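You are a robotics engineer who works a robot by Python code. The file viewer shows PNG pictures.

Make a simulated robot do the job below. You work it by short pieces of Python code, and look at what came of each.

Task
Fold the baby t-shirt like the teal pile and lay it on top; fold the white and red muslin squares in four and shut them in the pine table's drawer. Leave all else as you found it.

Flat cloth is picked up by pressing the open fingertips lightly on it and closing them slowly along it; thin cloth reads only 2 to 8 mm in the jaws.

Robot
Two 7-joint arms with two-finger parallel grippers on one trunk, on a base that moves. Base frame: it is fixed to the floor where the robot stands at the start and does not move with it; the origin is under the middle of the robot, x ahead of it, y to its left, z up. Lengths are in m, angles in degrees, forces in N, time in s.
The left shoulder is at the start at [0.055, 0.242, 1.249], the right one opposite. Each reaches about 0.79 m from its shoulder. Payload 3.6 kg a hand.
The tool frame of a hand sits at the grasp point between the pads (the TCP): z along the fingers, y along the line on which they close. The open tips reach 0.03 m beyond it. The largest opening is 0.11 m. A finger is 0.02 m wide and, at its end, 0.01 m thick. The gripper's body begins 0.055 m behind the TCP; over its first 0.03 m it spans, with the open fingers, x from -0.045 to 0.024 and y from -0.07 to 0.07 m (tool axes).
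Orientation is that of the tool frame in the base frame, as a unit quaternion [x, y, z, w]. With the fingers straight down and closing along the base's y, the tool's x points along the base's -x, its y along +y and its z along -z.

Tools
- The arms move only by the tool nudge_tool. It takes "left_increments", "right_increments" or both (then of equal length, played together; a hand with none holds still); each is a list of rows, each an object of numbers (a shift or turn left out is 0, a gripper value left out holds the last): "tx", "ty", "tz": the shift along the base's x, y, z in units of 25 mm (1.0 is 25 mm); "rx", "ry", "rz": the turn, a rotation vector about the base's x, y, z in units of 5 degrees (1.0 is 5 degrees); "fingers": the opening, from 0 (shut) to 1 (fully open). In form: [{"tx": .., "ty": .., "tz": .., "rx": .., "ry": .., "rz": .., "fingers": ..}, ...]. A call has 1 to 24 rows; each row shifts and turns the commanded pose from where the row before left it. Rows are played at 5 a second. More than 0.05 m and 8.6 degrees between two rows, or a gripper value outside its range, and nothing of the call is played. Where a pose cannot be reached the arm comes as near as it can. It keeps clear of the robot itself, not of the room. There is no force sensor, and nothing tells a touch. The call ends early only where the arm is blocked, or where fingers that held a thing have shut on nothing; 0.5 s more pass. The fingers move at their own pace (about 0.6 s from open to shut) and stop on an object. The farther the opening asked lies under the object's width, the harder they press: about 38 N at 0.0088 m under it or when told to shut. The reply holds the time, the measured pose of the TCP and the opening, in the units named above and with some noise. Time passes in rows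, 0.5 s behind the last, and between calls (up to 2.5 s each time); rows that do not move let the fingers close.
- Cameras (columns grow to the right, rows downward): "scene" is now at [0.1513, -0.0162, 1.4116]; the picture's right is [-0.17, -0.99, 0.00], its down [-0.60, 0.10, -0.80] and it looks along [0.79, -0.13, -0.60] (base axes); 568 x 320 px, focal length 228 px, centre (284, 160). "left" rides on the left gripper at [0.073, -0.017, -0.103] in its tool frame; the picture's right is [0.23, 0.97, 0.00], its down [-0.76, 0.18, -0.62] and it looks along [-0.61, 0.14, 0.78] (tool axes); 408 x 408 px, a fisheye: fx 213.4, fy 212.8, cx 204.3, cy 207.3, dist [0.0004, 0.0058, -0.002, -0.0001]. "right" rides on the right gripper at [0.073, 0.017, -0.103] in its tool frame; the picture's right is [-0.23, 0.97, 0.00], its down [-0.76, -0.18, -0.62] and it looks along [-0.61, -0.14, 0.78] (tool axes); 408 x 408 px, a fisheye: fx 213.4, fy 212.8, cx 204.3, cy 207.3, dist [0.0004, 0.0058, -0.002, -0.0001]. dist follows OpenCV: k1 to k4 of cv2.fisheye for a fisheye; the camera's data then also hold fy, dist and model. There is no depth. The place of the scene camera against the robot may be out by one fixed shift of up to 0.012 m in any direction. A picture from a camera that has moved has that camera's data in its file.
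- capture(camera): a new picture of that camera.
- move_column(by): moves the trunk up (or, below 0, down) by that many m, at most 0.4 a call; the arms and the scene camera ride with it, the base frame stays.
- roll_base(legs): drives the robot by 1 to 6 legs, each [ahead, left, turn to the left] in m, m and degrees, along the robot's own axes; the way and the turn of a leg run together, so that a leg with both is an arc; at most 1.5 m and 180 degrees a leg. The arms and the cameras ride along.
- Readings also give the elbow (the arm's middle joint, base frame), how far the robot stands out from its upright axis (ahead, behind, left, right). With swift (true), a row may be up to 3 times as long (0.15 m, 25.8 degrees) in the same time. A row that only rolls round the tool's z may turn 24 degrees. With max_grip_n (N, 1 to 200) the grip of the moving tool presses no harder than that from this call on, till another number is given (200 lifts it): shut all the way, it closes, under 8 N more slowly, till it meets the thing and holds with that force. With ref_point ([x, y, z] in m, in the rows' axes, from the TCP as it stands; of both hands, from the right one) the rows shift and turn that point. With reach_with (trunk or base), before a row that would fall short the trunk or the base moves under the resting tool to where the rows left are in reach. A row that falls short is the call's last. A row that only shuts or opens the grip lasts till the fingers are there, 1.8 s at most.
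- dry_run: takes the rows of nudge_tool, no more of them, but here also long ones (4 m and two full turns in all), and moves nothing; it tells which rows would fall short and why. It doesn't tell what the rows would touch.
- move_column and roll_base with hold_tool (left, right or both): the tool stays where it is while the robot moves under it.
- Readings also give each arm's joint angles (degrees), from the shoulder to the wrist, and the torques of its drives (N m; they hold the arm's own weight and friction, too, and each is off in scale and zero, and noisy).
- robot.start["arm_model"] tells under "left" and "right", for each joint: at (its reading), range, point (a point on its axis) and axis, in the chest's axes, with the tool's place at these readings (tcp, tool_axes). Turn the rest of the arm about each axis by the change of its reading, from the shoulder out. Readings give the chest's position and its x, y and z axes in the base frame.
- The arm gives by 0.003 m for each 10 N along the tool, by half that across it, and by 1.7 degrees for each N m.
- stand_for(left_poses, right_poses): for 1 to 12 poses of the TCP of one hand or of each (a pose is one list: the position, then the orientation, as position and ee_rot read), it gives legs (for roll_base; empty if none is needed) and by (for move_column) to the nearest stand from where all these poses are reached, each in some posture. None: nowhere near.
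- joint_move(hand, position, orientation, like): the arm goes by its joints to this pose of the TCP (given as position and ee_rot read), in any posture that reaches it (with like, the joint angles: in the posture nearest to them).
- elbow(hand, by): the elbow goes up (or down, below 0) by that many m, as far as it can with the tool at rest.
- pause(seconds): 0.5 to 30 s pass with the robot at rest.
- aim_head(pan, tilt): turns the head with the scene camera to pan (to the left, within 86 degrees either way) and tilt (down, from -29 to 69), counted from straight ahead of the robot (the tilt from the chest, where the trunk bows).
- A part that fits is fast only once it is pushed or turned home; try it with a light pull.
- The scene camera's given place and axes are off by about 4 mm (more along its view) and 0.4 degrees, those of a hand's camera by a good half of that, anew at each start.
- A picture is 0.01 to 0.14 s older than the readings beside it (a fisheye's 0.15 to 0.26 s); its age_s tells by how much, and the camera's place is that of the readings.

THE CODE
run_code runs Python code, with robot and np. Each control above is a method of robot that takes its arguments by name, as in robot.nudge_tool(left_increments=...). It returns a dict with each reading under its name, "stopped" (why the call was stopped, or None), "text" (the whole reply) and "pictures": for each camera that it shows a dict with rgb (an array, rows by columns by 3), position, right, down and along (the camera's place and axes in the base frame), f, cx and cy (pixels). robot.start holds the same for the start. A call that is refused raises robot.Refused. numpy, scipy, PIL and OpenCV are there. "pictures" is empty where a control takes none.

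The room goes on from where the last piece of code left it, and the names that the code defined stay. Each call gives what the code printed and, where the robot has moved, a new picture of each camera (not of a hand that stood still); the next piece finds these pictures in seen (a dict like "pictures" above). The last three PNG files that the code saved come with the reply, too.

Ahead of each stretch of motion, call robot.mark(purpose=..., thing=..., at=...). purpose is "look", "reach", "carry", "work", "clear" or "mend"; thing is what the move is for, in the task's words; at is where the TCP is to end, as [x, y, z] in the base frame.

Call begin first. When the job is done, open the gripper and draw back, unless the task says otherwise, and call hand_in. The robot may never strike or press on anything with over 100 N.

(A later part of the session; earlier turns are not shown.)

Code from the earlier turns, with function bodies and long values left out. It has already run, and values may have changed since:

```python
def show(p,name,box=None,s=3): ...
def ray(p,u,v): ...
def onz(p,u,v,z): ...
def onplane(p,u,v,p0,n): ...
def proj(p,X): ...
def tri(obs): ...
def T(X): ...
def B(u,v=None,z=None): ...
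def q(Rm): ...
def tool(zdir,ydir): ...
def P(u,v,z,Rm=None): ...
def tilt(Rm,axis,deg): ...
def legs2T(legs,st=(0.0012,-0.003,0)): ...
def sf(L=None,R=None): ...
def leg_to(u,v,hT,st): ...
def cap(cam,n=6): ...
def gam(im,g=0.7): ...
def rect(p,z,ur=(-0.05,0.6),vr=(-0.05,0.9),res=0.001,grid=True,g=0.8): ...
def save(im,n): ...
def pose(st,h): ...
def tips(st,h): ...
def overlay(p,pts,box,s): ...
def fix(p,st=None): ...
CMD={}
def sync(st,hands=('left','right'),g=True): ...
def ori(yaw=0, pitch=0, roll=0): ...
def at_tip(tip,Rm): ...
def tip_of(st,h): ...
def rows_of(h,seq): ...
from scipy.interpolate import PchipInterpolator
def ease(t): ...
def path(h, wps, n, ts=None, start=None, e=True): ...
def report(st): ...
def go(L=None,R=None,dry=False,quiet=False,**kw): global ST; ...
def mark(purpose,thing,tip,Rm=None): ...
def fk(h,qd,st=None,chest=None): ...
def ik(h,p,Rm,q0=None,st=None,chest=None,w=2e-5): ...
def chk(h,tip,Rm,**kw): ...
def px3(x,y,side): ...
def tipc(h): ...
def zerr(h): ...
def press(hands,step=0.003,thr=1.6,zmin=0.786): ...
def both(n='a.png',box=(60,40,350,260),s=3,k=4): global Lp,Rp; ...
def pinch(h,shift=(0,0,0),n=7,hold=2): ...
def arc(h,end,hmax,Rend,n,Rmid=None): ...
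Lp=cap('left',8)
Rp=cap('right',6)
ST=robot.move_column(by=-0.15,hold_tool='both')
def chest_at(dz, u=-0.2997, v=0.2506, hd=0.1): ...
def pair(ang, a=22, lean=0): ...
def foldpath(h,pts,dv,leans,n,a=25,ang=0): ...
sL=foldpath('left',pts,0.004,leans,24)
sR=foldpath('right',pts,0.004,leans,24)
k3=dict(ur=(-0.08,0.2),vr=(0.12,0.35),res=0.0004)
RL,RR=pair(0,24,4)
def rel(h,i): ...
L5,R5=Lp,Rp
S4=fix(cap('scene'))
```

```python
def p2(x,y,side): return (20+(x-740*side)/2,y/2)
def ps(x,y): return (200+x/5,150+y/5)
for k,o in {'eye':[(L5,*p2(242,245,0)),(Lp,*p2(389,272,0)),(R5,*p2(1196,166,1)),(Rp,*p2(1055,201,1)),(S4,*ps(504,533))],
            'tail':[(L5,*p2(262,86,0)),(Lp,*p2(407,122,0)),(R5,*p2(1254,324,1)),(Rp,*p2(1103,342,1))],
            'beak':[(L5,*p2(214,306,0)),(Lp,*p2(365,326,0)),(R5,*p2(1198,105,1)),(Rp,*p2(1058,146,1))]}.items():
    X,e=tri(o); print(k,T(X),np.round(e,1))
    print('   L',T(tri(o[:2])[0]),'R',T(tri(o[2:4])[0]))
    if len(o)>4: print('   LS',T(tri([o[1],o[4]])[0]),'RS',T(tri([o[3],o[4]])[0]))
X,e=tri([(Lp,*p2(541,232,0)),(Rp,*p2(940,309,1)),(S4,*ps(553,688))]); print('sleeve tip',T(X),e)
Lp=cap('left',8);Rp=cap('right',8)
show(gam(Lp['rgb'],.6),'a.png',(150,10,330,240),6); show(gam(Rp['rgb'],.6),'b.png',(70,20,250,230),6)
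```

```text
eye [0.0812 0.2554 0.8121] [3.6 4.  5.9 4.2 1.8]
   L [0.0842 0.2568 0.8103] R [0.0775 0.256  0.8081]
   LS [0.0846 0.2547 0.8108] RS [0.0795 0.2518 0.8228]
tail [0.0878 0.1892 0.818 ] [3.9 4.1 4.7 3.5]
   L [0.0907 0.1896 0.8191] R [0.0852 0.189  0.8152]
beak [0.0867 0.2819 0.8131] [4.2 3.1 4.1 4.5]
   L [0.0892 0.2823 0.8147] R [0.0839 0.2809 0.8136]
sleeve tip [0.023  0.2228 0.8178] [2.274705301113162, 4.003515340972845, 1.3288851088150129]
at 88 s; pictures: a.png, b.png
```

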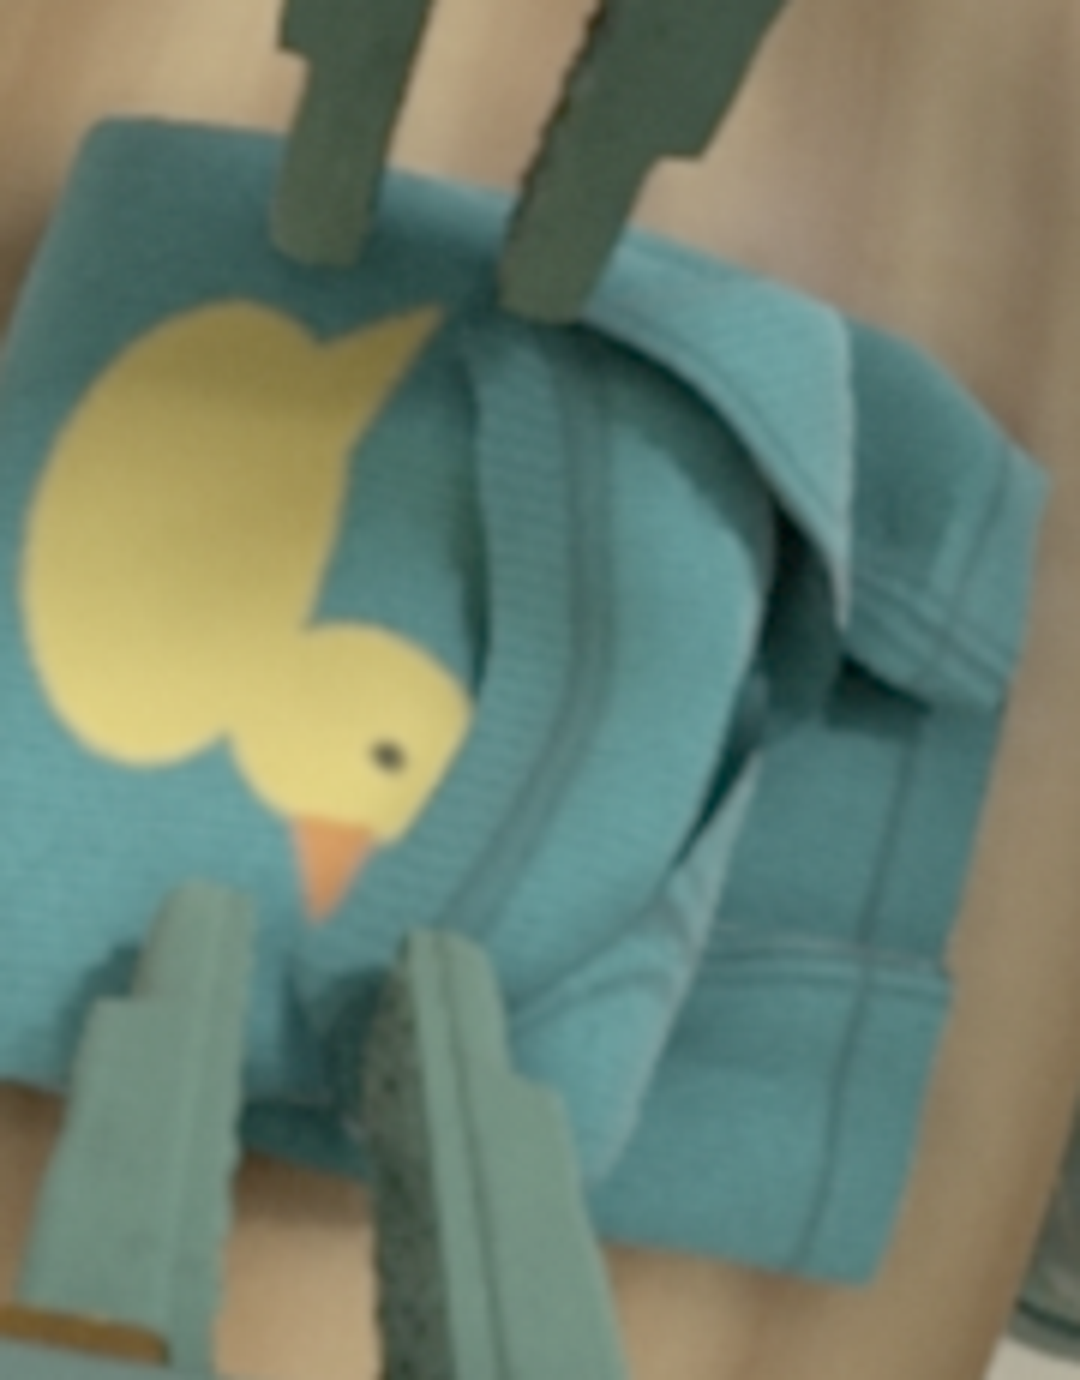

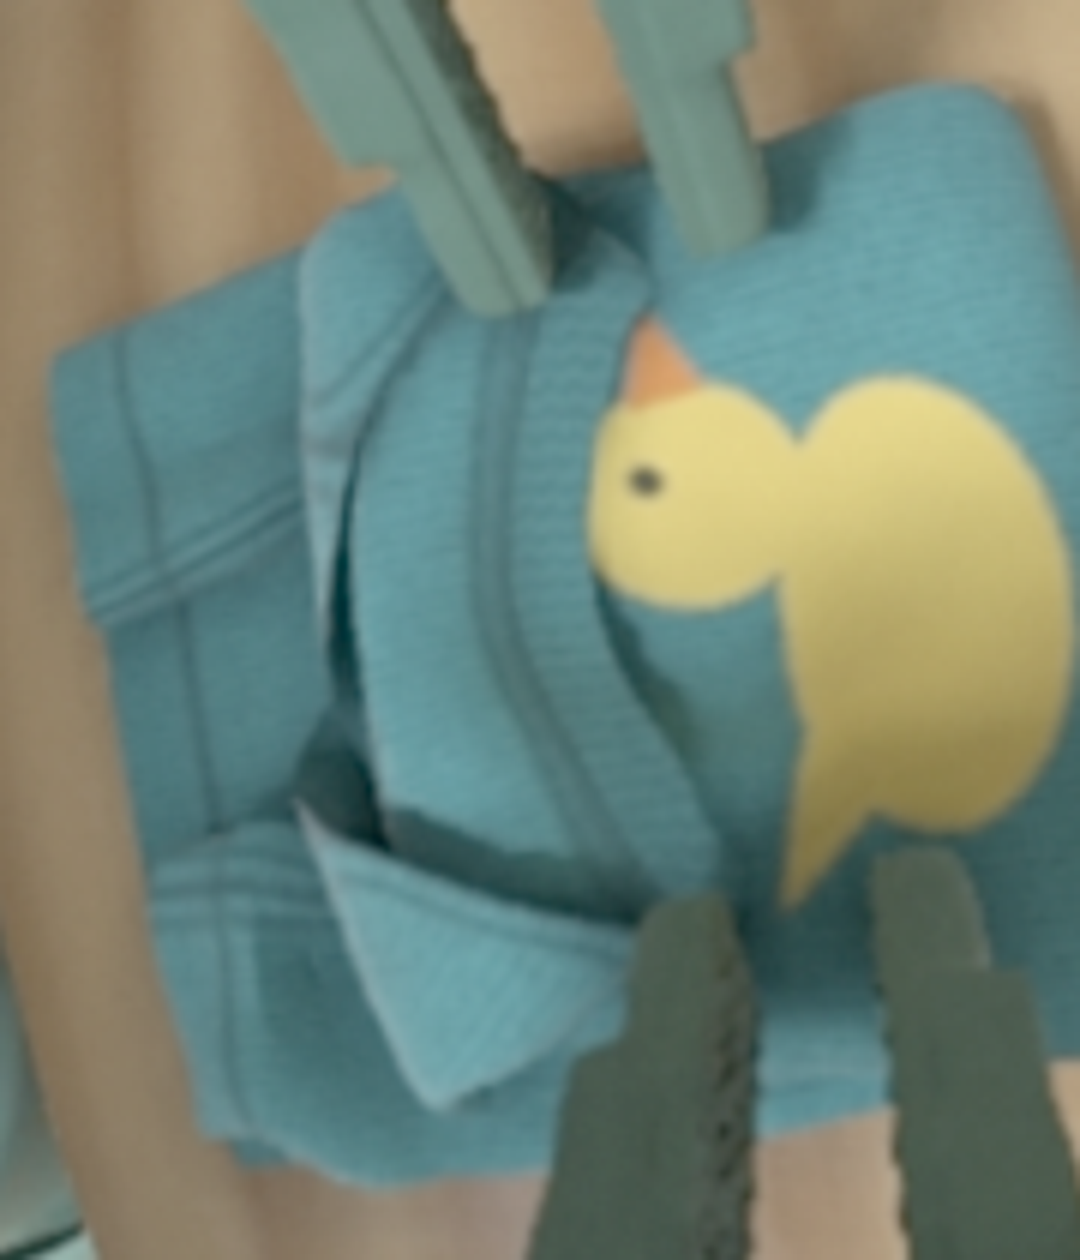

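```python
RL,RR=pair(0,26,0)
def brush(h,v,z,Rm):
    p=tipc(h)
    return path(h,[(p+[0.004,0,0.008],None,None),((0.108,v,0.840),Rm,0.0),((0.108,v,z),Rm,0.0),((0.075,v,z),Rm,0),((0.035,v,z+0.001),Rm,0)],16,ts=[.14,.36,.56,.77,1],e=False)
mark("mend","the baby t-shirt's collar",(0.035,0.278,0.82),RL)
go(brush('left',0.278,0.819,RL),brush('right',0.194,0.820,RR))
both(box=(20,0,390,260),s=2)
S4=fix(cap('scene')); show(S4,'b.png',(200,150,440,320),5)
```

```text
left tip [0.0345 0.2783 0.8205] err [-0.6346  0.3447  0.5362] ang 0.2 gap 0.0 elbow [-0.0322  0.6563  0.9989]
    q [54.2, 37.1, -76.3, 125.4, -147.8, 84.9, -33.4] tau [9.84, 0.85, 4.62, 4.11, -0.03, -0.21, 0.0]
right tip [0.0354 0.1933 0.8209] err [ 0.3592 -0.6698 -0.0638] ang 0.2 gap 0.0 elbow [-0.0091 -0.1858  1.063 ]
    q [70.6, 43.4, -94.0, 127.1, -137.3, 68.5, -23.2] tau [9.65, 1.92, 5.85, 2.89, 0.03, -0.13, -0.21]
t 91.6 chest [-0.2458  0.2487  1.1831] stopped: None
at 94 s; pictures: scene, right, left, a.png, b.png
```

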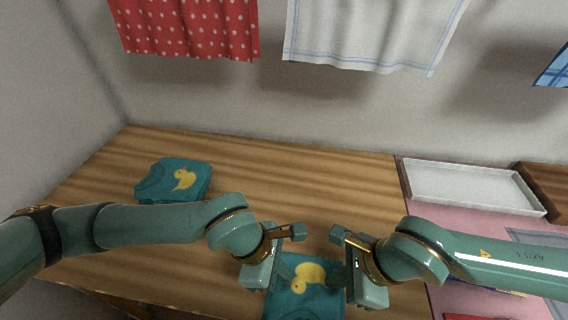

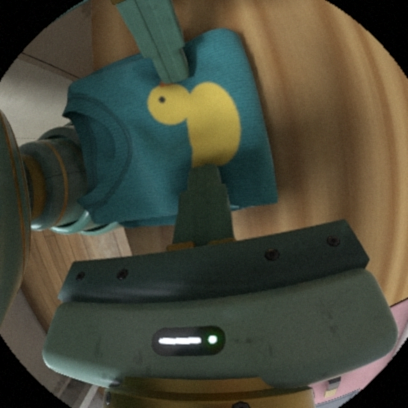

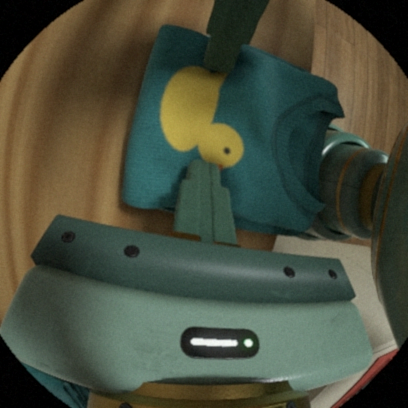

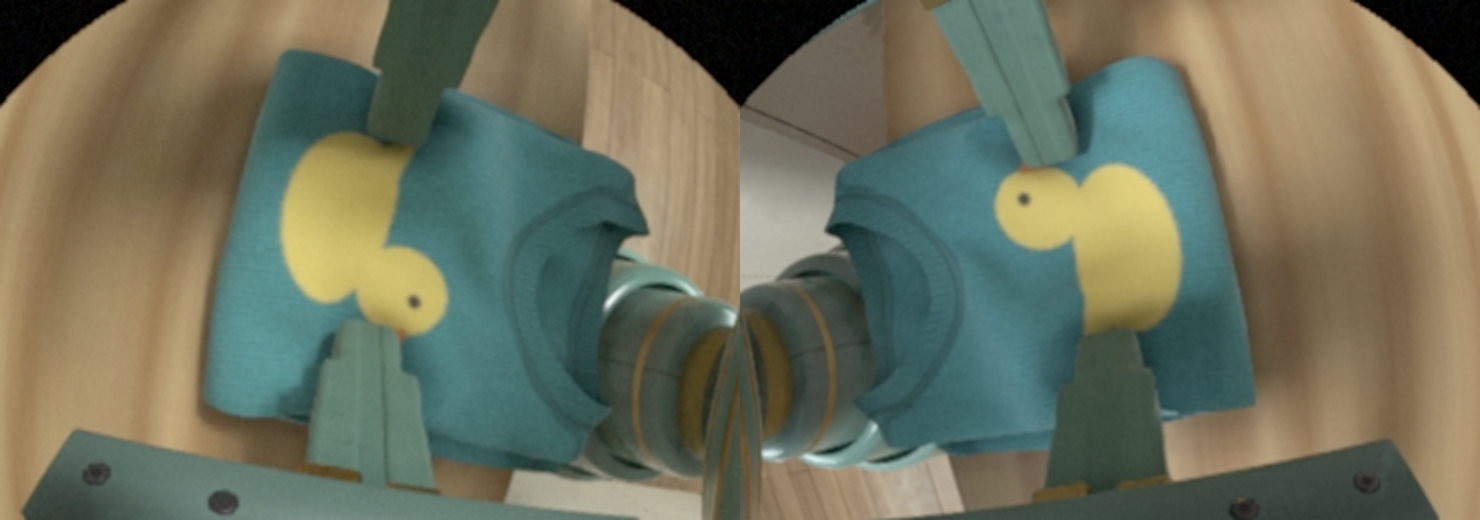

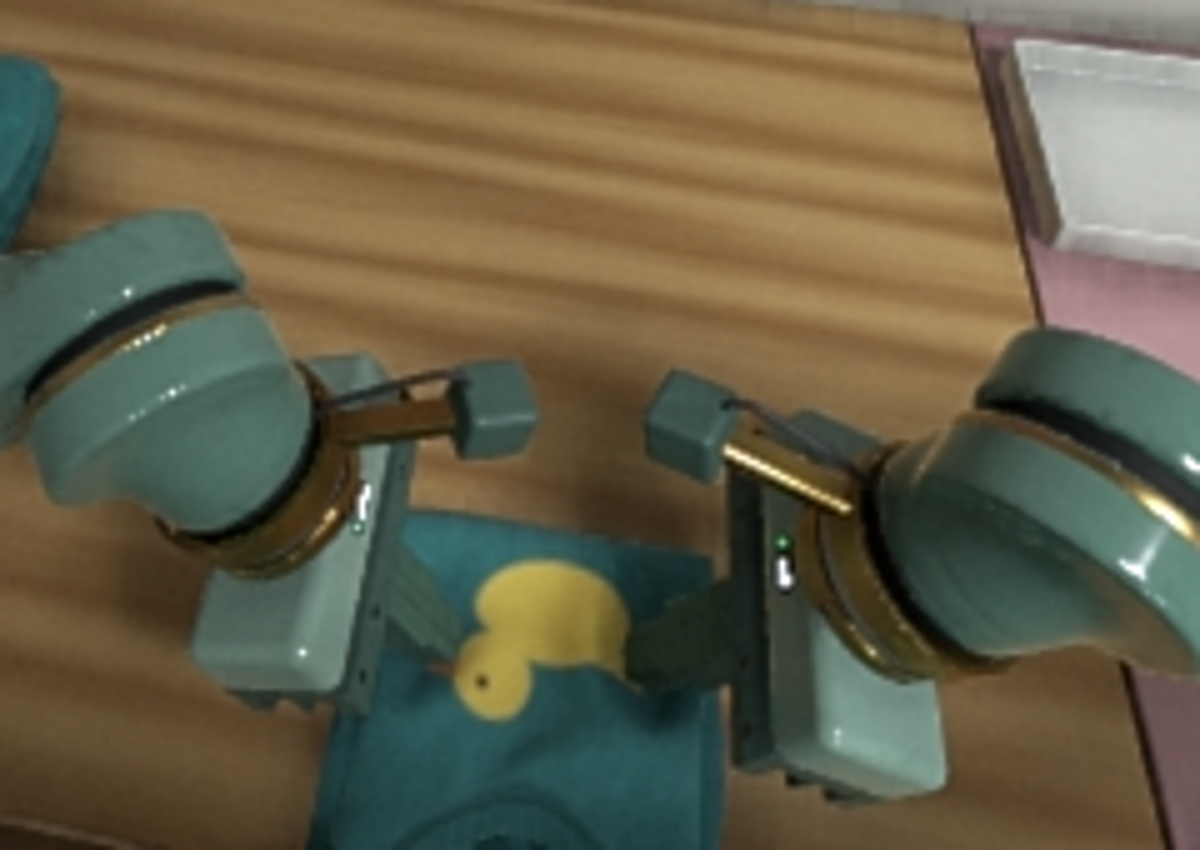

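```python
k3=dict(ur=(-0.13,0.15),vr=(0.12,0.35),res=0.0004)
save(np.hstack([rect(Lp,0.812,**k3),rect(Rp,0.812,**k3),rect(S4,0.812,**k3)]),'c.png')
Lp=cap('left',8);Rp=cap('right',8)
show(gam(Lp['rgb'],.55),'a.png',(110,10,360,250),5); show(gam(Rp['rgb'],.55),'b.png',(45,15,290,245),5)
```

```text
at 99 s; pictures: c.png, a.png, b.png
```

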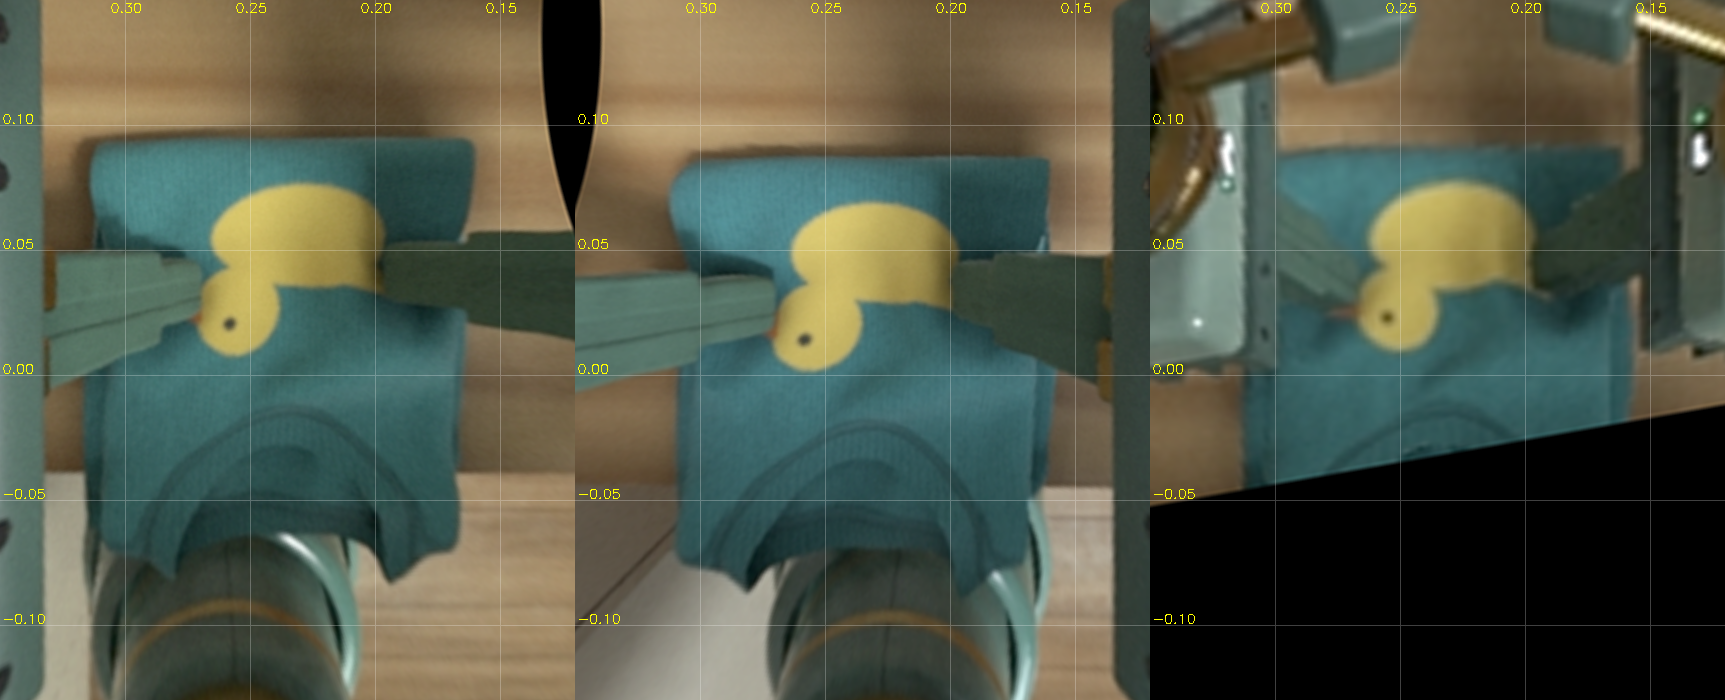

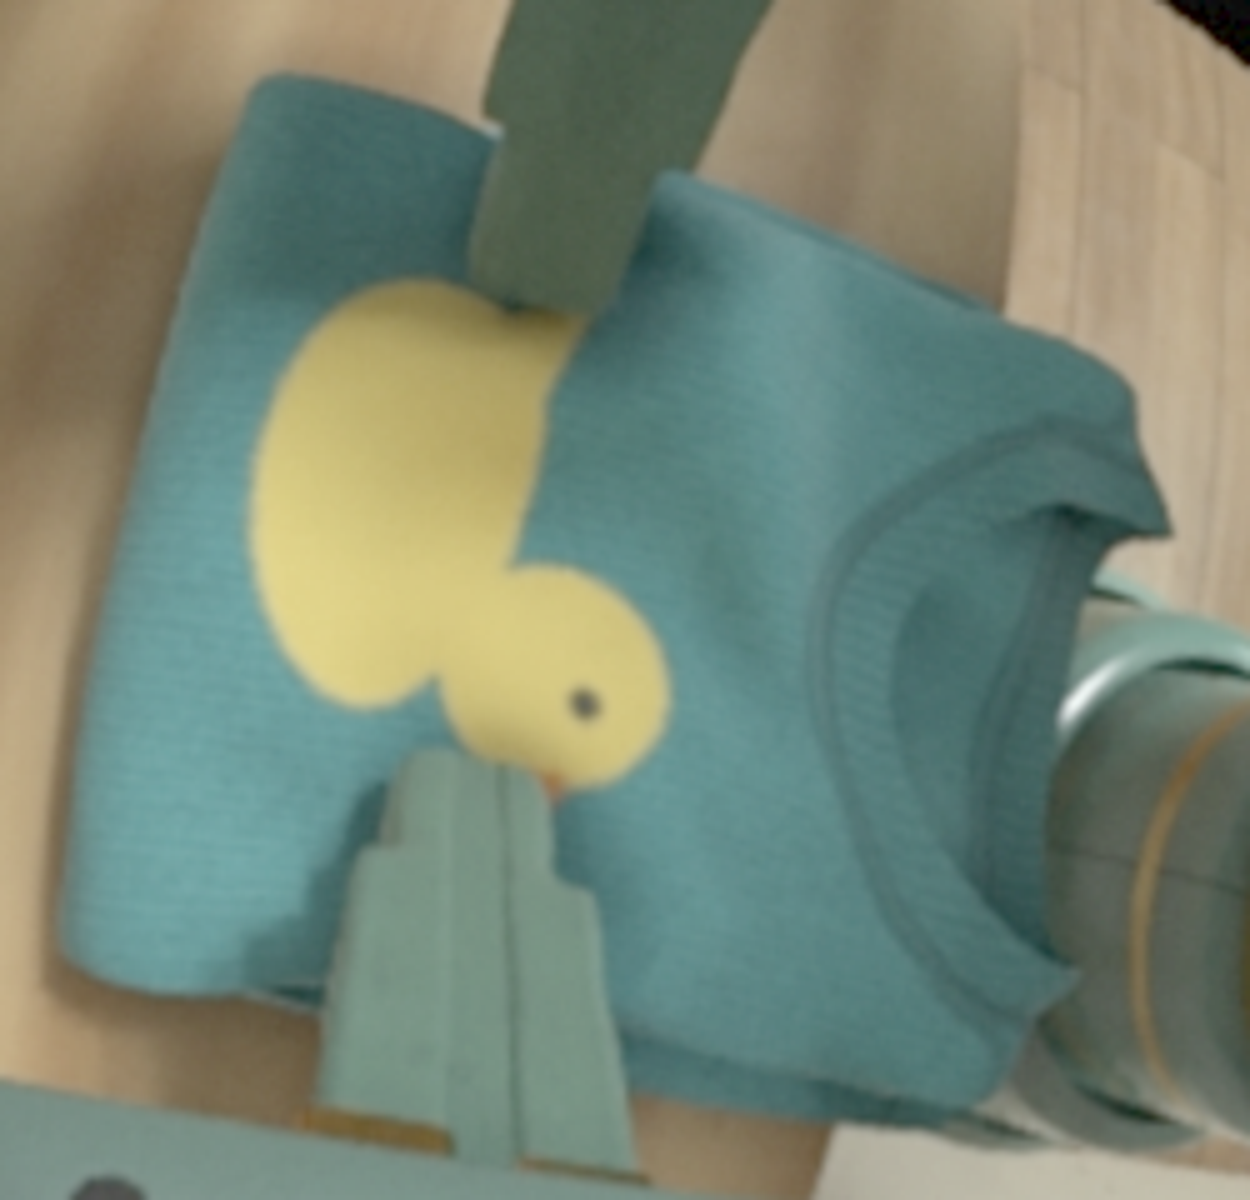

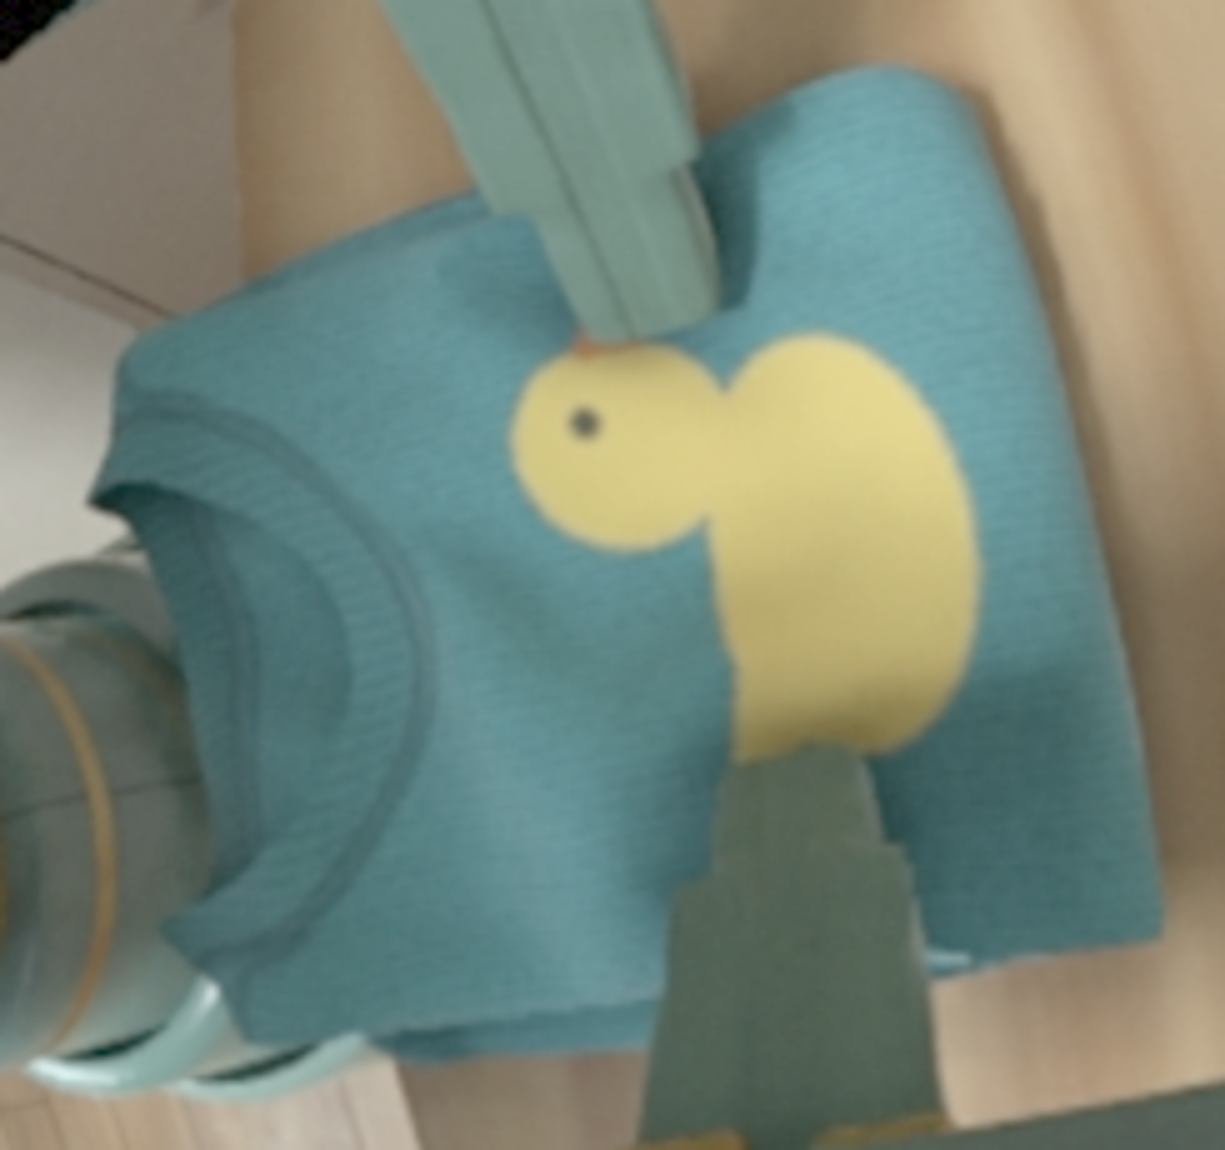

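```python
def pair2(ang,aL,aR,lean):
    return pair(ang,aL,lean)[0],pair(ang,aR,lean)[1]
def pair_tips(c,ang,half):
    e=np.array([-np.sin(np.radians(ang)),np.cos(np.radians(ang)),0]); return np.array(c)+half*e,np.array(c)-half*e
def segd(a,b,c,d):
    t=np.linspace(0,1,12)[:,None]; A=a+(b-a)*t; C=c+(d-c)*t
    return np.linalg.norm(A[:,None]-C[None],axis=2).min()
def evalstand(ub,vb,hd,dz,aL,aR,poses,verbose=False):
    ch=chest_at(dz,ub,vb,hd); out=[]; ql=np.array(ST['left_joint angles']); qr=np.array(ST['right_joint angles'])
    for c,ang,lean in poses:
        RL,RR=pair2(ang,aL,aR,lean); tl,tr=pair_tips(c,ang,0.05)
        ql,el=ik('left',at_tip(tl,RL),RL,q0=ql,chest=ch); qr,er=ik('right',at_tip(tr,RR),RR,q0=qr,chest=ch)
        pl=fk('left',ql,chest=ch)[2]; pr=fk('right',qr,chest=ch)[2]
        d=segd(pl[3],pl[5],pr[3],pr[5])
        out.append((round(el*1000),round(er*1000),round(float(d),2)))
        if verbose: print('  ',np.round(ql),np.round(qr),np.round(pl[3],2),np.round(pl[5],2),np.round(pr[3],2),np.round(pr[5],2))
    return out
# lean<0 here: fingers point toward the packet's collar end
poses=[((0.16,0.40,1.0),-45,-25),((0.222,0.69,0.99),-90,-40),((0.222,0.59,0.87),-90,-10)]
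for ub,hd,dz in [(-0.30,0,-0.067),(-0.24,0,-0.067),(-0.24,15,-0.067),(-0.24,25,-0.067),(-0.21,20,-0.067),(-0.24,15,-0.15),(-0.24,25,-0.15)]:
    for aL,aR in ((5,38),(15,30)):
        print(ub,hd,dz,aL,aR,evalstand(ub,0.25,hd,dz,aL,aR,poses))
```

```text
-0.3 0 -0.067 5 38 [(0, 0, 0.26), (20, 121, 0.21), (10, 102, 0.22)]
-0.3 0 -0.067 15 30 [(0, 0, 0.26), (45, 114, 0.21), (36, 97, 0.21)]
-0.24 0 -0.067 5 38 [(0, 0, 0.26), (3, 124, 0.22), (0, 105, 0.23)]
-0.24 0 -0.067 15 30 [(0, 0, 0.27), (25, 114, 0.22), (12, 97, 0.23)]
-0.24 15 -0.067 5 38 [(0, 0, 0.26), (15, 53, 0.15), (9, 43, 0.17)]
-0.24 15 -0.067 15 30 [(0, 0, 0.26), (41, 38, 0.13), (36, 32, 0.15)]
-0.24 25 -0.067 5 38 [(0, 30, 0.21), (31, 8, 0.12), (28, 1, 0.14)]
-0.24 25 -0.067 15 30 [(0, 10, 0.24), (58, 0, 0.1), (56, 0, 0.11)]
-0.21 20 -0.067 5 38 [(0, 29, 0.22), (10, 38, 0.14), (6, 30, 0.17)]
-0.21 20 -0.067 15 30 [(0, 9, 0.25), (36, 20, 0.13), (32, 16, 0.15)]
-0.24 15 -0.15 5 38 [(0, 6, 0.25), (26, 50, 0.14), (9, 38, 0.17)]
-0.24 15 -0.15 15 30 [(0, 0, 0.27), (51, 37, 0.12), (34, 28, 0.15)]
-0.24 25 -0.15 5 38 [(0, 38, 0.2), (39, 1, 0.11), (26, 0, 0.14)]
-0.24 25 -0.15 15 30 [(0, 17, 0.23), (65, 0, 0.08), (52, 0, 0.11)]
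at 99 s; pictures: none, as the robot has not moved
```

```python
poses=[((0.17,0.33,0.805),90,8),((0.2,0.5,1.0),90,25),((0.222,0.69,0.99),90,40),((0.222,0.59,0.87),90,10)]
for ub,hd,dz in [(-0.30,30,-0.067),(-0.30,45,-0.067),(-0.27,35,-0.067),(-0.27,45,-0.067),(-0.27,55,-0.067),(-0.24,35,-0.067),(-0.24,45,-0.067)]:
    for aL,aR in ((38,5),(25,22)):
        print(ub,hd,dz,aL,aR,evalstand(ub,0.24,hd,dz,aL,aR,poses))
print('single left')
for ub,hd in ((-0.3,0),(-0.27,0)):
  ch=chest_at(-0.067,ub,0.25,hd)
  for tip,Rm in [((0.07,0.235,0.8),ori(90)),((0.222,0.69,0.99),ori(0,0,40)),((0.222,0.59,0.87),ori(0,0,5))]:
    chk('left',tip,Rm,chest=ch)
```

```text
-0.3 30 -0.067 38 5 [(0, 0, 0.26), (0, 0, 0.25), (0, 22, 0.21), (0, 27, 0.21)]
-0.3 30 -0.067 25 22 [(0, 0, 0.25), (0, 0, 0.24), (0, 58, 0.2), (0, 60, 0.2)]
-0.3 45 -0.067 38 5 [(21, 0, 0.25), (0, 0, 0.26), (0, 0, 0.25), (0, 0, 0.25)]
-0.3 45 -0.067 25 22 [(13, 0, 0.27), (0, 0, 0.26), (0, 9, 0.2), (0, 13, 0.2)]
-0.27 35 -0.067 38 5 [(9, 0, 0.25), (0, 0, 0.26), (0, 0, 0.24), (0, 0, 0.23)]
-0.27 35 -0.067 25 22 [(0, 0, 0.27), (0, 0, 0.26), (0, 26, 0.21), (0, 30, 0.21)]
-0.27 45 -0.067 38 5 [(22, 0, 0.25), (0, 0, 0.26), (0, 0, 0.26), (0, 0, 0.26)]
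-0.27 45 -0.067 25 22 [(5, 0, 0.27), (0, 0, 0.27), (0, 0, 0.23), (0, 0, 0.22)]
-0.27 55 -0.067 38 5 [(38, 0, 0.25), (0, 0, 0.26), (0, 0, 0.26), (0, 0, 0.26)]
-0.27 55 -0.067 25 22 [(35, 0, 0.29), (0, 0, 0.27), (0, 0, 0.26), (0, 0, 0.26)]
-0.24 35 -0.067 38 5 [(15, 0, 0.24), (0, 0, 0.26), (0, 0, 0.25), (0, 0, 0.25)]
-0.24 35 -0.067 25 22 [(0, 0, 0.27), (0, 0, 0.27), (0, 12, 0.21), (0, 16, 0.21)]
-0.24 45 -0.067 38 5 [(25, 0, 0.24), (0, 0, 0.26), (0, 0, 0.26), (0, 0, 0.26)]
-0.24 45 -0.067 25 22 [(0, 0, 0.27), (0, 0, 0.27), (0, 0, 0.26), (0, 0, 0.25)]
single left
left [0.07  0.235 0.8  ] err 0mm [  72.   11.  -92.  102. -152.  108.  -33.] elb [0.05 0.52 1.04] wr [0.07 0.23 1.02]
left [0.222 0.69  0.99 ] err 0mm [ 129.   41. -140.   94. -132.  107. -169.] elb [-0.    0.68  1.29] wr [0.22 0.55 1.16]
left [0.222 0.59  0.87 ] err 0mm [  95.   53. -102.   90. -124.   94. -169.] elb [-0.01  0.72  1.16] wr [0.22 0.57 1.09]
left [0.07  0.235 0.8  ] err 0mm [  71.   12.  -93.  108. -154.  110.  -29.] elb [0.08 0.52 1.03] wr [0.07 0.23 1.02]
left [0.222 0.69  0.99 ] err 0mm [ 130.   47. -138.  102. -139.  113. -169.] elb [0.01 0.7  1.28] wr [0.22 0.55 1.16]
left [0.222 0.59  0.87 ] err 0mm [  89.   58.  -94.   99. -131.   99. -168.] elb [-0.01  0.74  1.15] wr [0.22 0.57 1.09]
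at 99 s; pictures: none, as the robot has not moved
```

```python
def pairpath(keys,n,half,g=None,ts=None,e=True):
    # keys: (centre, ang, aL, aR, lean); first key is the present state
    K=np.array([list(k[0])+list(k[1:5]) for k in keys],float)
    if ts is None:
        L=[max(np.linalg.norm(K[i+1,:3]-K[i,:3])/0.05,np.abs(K[i+1,3:]-K[i,3:]).max()/8.6) for i in range(len(K)-1)]; ts=np.cumsum(L)/np.sum(L)
    f=PchipInterpolator(np.r_[0,ts],K); sL=[];sR=[]
    tl0,tr0=pair_tips(K[0,:3],K[0,3],half); dl=tipc('left')-tl0; dr=tipc('right')-tr0
    for i in range(1,n+1):
        t=min(ease(i/n) if e else i/n,1); k=f(t); RL,RR=pair2(*k[3:]); tl,tr=pair_tips(k[:3],k[3],half); w=max(0,1-4*t)
        sL.append((at_tip(tl+w*dl,RL),RL,CMD['left'][2] if g is None else g)); sR.append((at_tip(tr+w*dr,RR),RR,CMD['right'][2] if g is None else g))
    return sL,sR
keys=[((0.035,0.236,0.8205),0,26,26,0),((0.045,0.236,0.8175),0,26,26,0),((0.10,0.25,0.817),-14,25,27,0),((0.155,0.31,0.817),-55,20,31,0),((0.175,0.35,0.817),-90,17,33,0)]
sL,sR=pairpath(keys,24,0.042,ts=[.07,.3,.68,1])
go(sL,sR,dry=True)
poses=[((0.175,0.31,0.805),90,8),((0.2,0.5,1.0),90,25),((0.222,0.69,0.99),90,40),((0.222,0.59,0.87),90,10)]
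for ub,vb,hd in [(-0.27,0.24,38),(-0.28,0.25,40),(-0.27,0.25,42),(-0.26,0.25,36)]:
    for aL,aR in ((30,12),(25,16)):
        print(ub,vb,hd,aL,aR,evalstand(ub,vb,hd,-0.067,aL,aR,poses))
```

```text
dry: every row is in reach | max step [(16, np.float64(6.5)), (14, np.float64(6.5))]
-0.27 0.24 38 30 12 [(1, 0, 0.26), (0, 0, 0.25), (0, 0, 0.23), (0, 1, 0.21)]
-0.27 0.24 38 25 16 [(0, 0, 0.25), (0, 0, 0.25), (0, 3, 0.2), (0, 8, 0.2)]
-0.28 0.25 40 30 12 [(12, 0, 0.26), (0, 0, 0.25), (0, 0, 0.24), (0, 0, 0.23)]
-0.28 0.25 40 25 16 [(10, 0, 0.25), (0, 0, 0.25), (0, 0, 0.21), (0, 1, 0.19)]
-0.27 0.25 42 30 12 [(17, 0, 0.25), (0, 0, 0.26), (0, 0, 0.24), (0, 0, 0.24)]
-0.27 0.25 42 25 16 [(14, 0, 0.26), (0, 0, 0.25), (0, 0, 0.23), (0, 0, 0.23)]
-0.26 0.25 36 30 12 [(2, 0, 0.26), (0, 0, 0.26), (0, 0, 0.23), (0, 0, 0.22)]
-0.26 0.25 36 25 16 [(0, 0, 0.25), (0, 0, 0.25), (0, 0, 0.21), (0, 5, 0.2)]
at 102 s; pictures: scene
```

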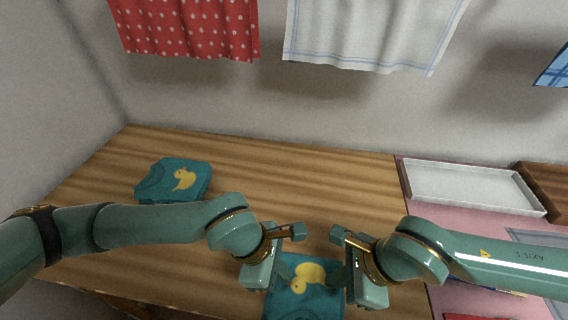

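```python
mark("work","the folded baby t-shirt",(0.217,0.35,0.817),pair2(-90,17,33,0)[0])
go(sL[:12],sR[:12])
both(box=(20,0,390,260),s=2)
S4=fix(cap('scene',3)); show(S4,'b.png',(150,120,440,320),5)
```

```text
left tip [0.1569 0.3136 0.8181] err [-0.1956 -0.3602  1.0965] ang 0.2 gap 0.0 elbow [0.0325 0.6144 1.057 ]
    q [72.1, 28.5, -81.0, 88.2, -118.9, 91.1, -95.8] tau [14.58, 1.27, 6.15, 2.05, 0.23, -0.07, 0.08]
right tip [0.11   0.2437 0.8179] err [-0.0827 -0.7251  0.8707] ang 0.3 gap 0.0 elbow [ 0.0094 -0.1307  1.027 ]
    q [65.4, 31.4, -88.3, 118.6, -160.1, 77.0, 13.1] tau [11.47, -0.06, 6.3, 2.82, -0.28, -0.22, -0.12]
t 104.9 chest [-0.246   0.2484  1.1832] stopped: None
at 107 s; pictures: scene, right, left, a.png, b.png
```

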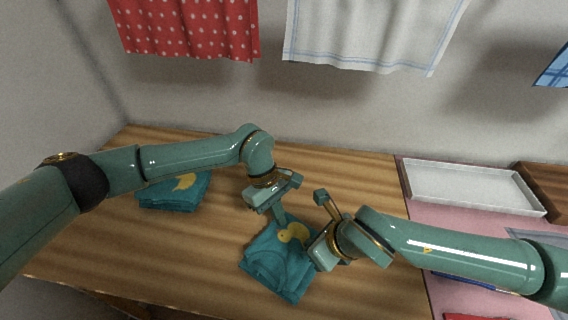

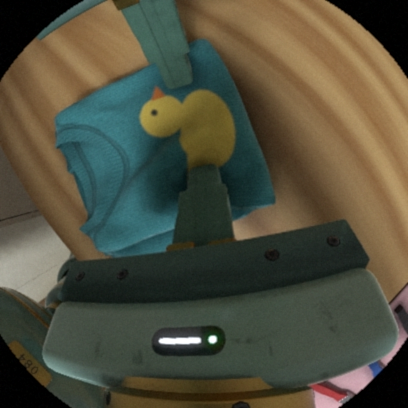

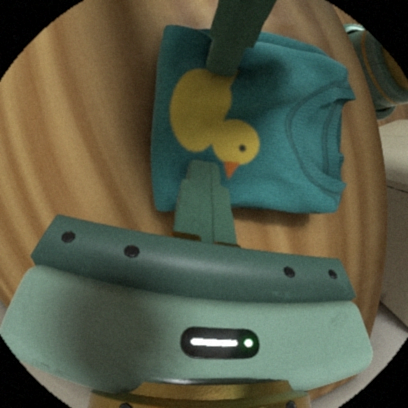

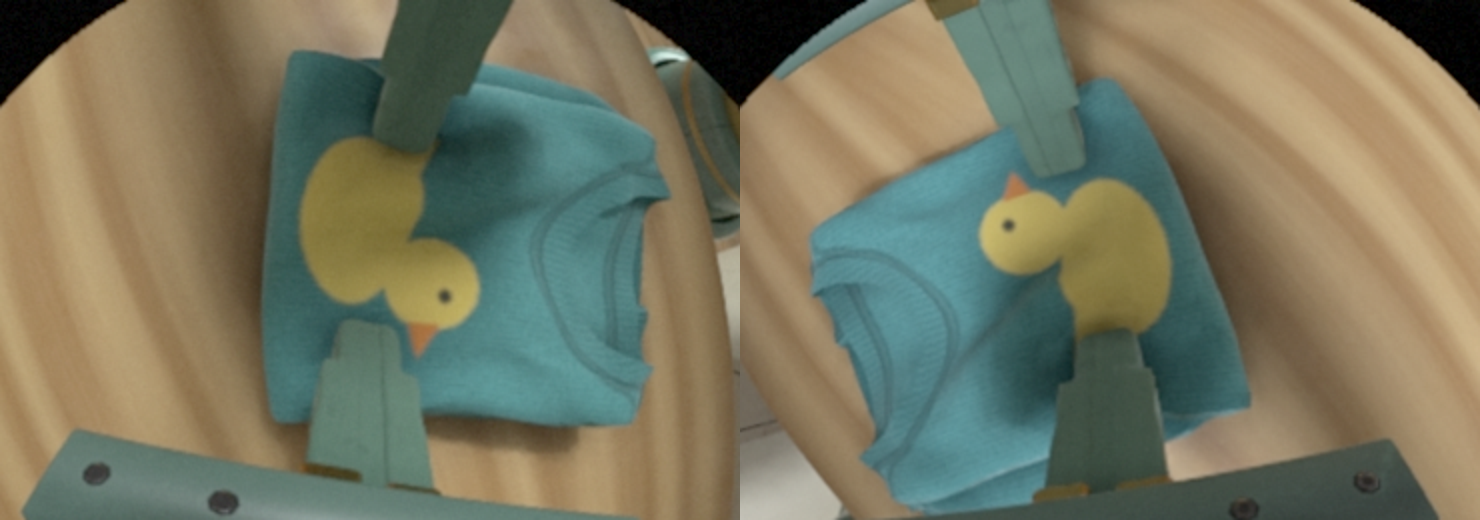

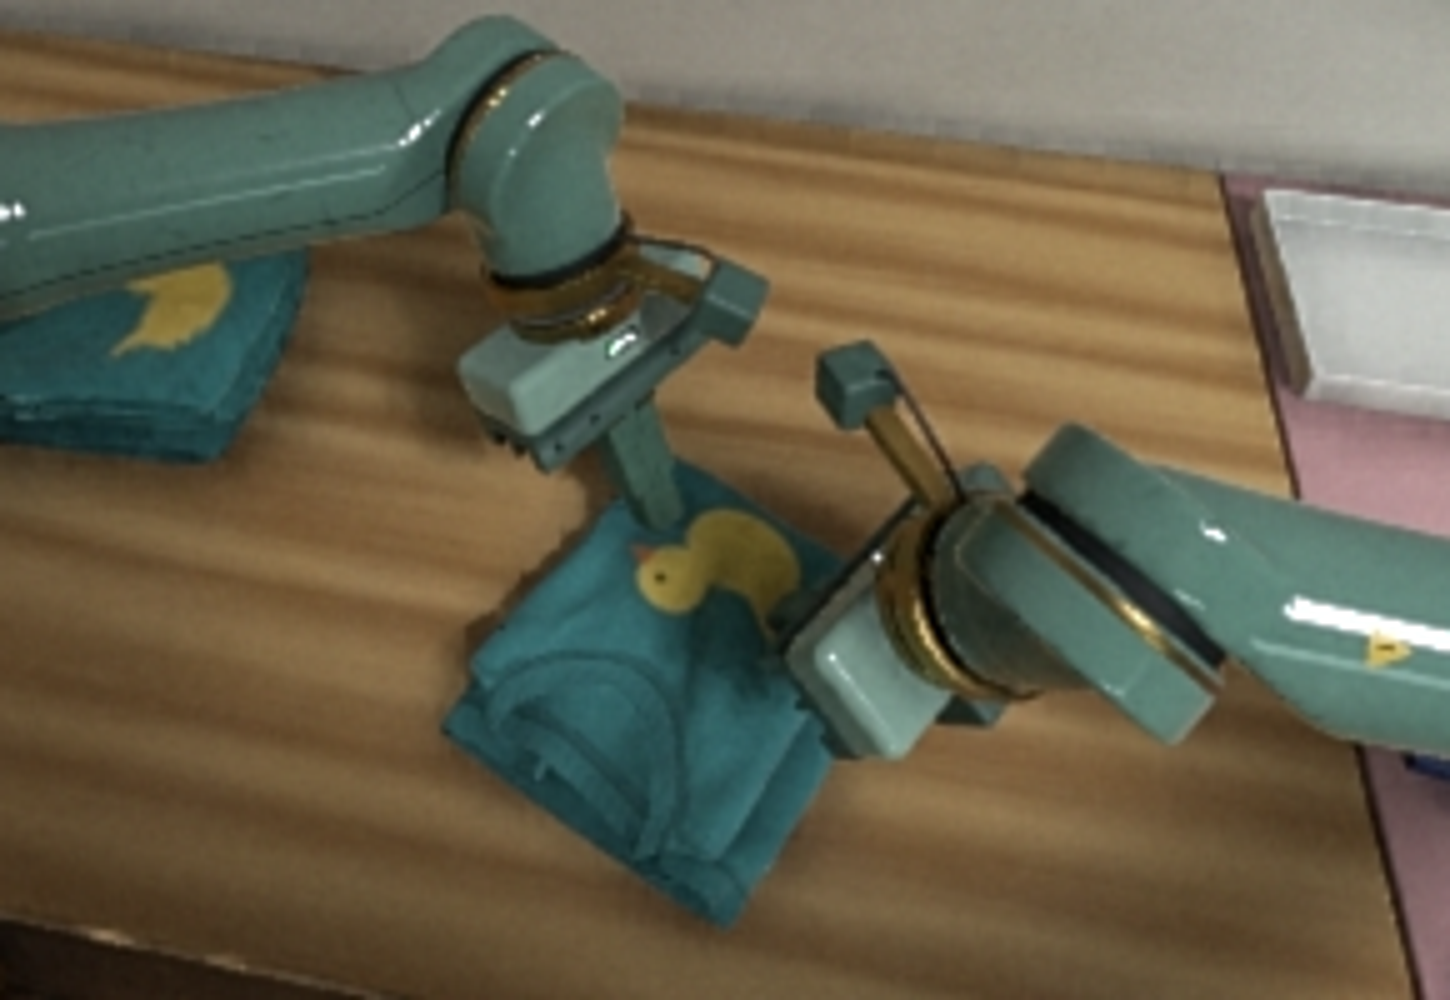

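```python
c=(tipc('left')+tipc('right'))/2; print(c)
keys=[(c,-34,22.5,29,0),(c+[0.002,0.004,-0.004],-38,22,29.5,0),((0.165,0.322,0.813),-68,19,32,0),((0.178,0.345,0.813),-98,17,33,0)]
sL,sR=pairpath(keys,18,0.042,ts=[.12,.56,1])
go(sL,sR,dry=True)
go(sL,sR)
both(box=(20,0,390,260),s=2)
S4=fix(cap('scene',3)); show(S4,'b.png',(150,120,440,320),5)
k3=dict(ur=(0.04,0.32),vr=(0.24,0.54),res=0.0005)
save(np.hstack([rect(Lp,0.812,**k3),rect(Rp,0.812,**k3),rect(S4,0.812,**k3)]),'c.png')
```

```text
[0.1336 0.2792 0.817 ]
dry: every row is in reach | max step [(9, np.float64(5.6)), (12, np.float64(5.6))]
left tip [0.2187 0.3392 0.8138] err [-0.8535 -0.033   0.8109] ang 0.4 gap 0.0 elbow [0.083  0.5079 1.1349]
    q [92.6, 8.0, -113.5, 56.4, -99.2, 95.8, -172.1] tau [18.3, 1.08, 4.91, -1.01, 0.15, 0.17, 0.02]
right tip [0.1363 0.3501 0.813 ] err [ 0.03   -0.8868  0.0399] ang 0.4 gap 0.0 elbow [0.0644 0.1118 1.13  ]
    q [91.5, -14.8, -118.2, 88.5, -155.9, 95.8, 95.3] tau [12.33, -0.59, 6.61, -0.14, -0.29, 0.15, -0.16]
t 113.9 chest [-0.2461  0.2487  1.1829] stopped: None
at 116 s; pictures: scene, right, left, a.png, b.png, c.png
```

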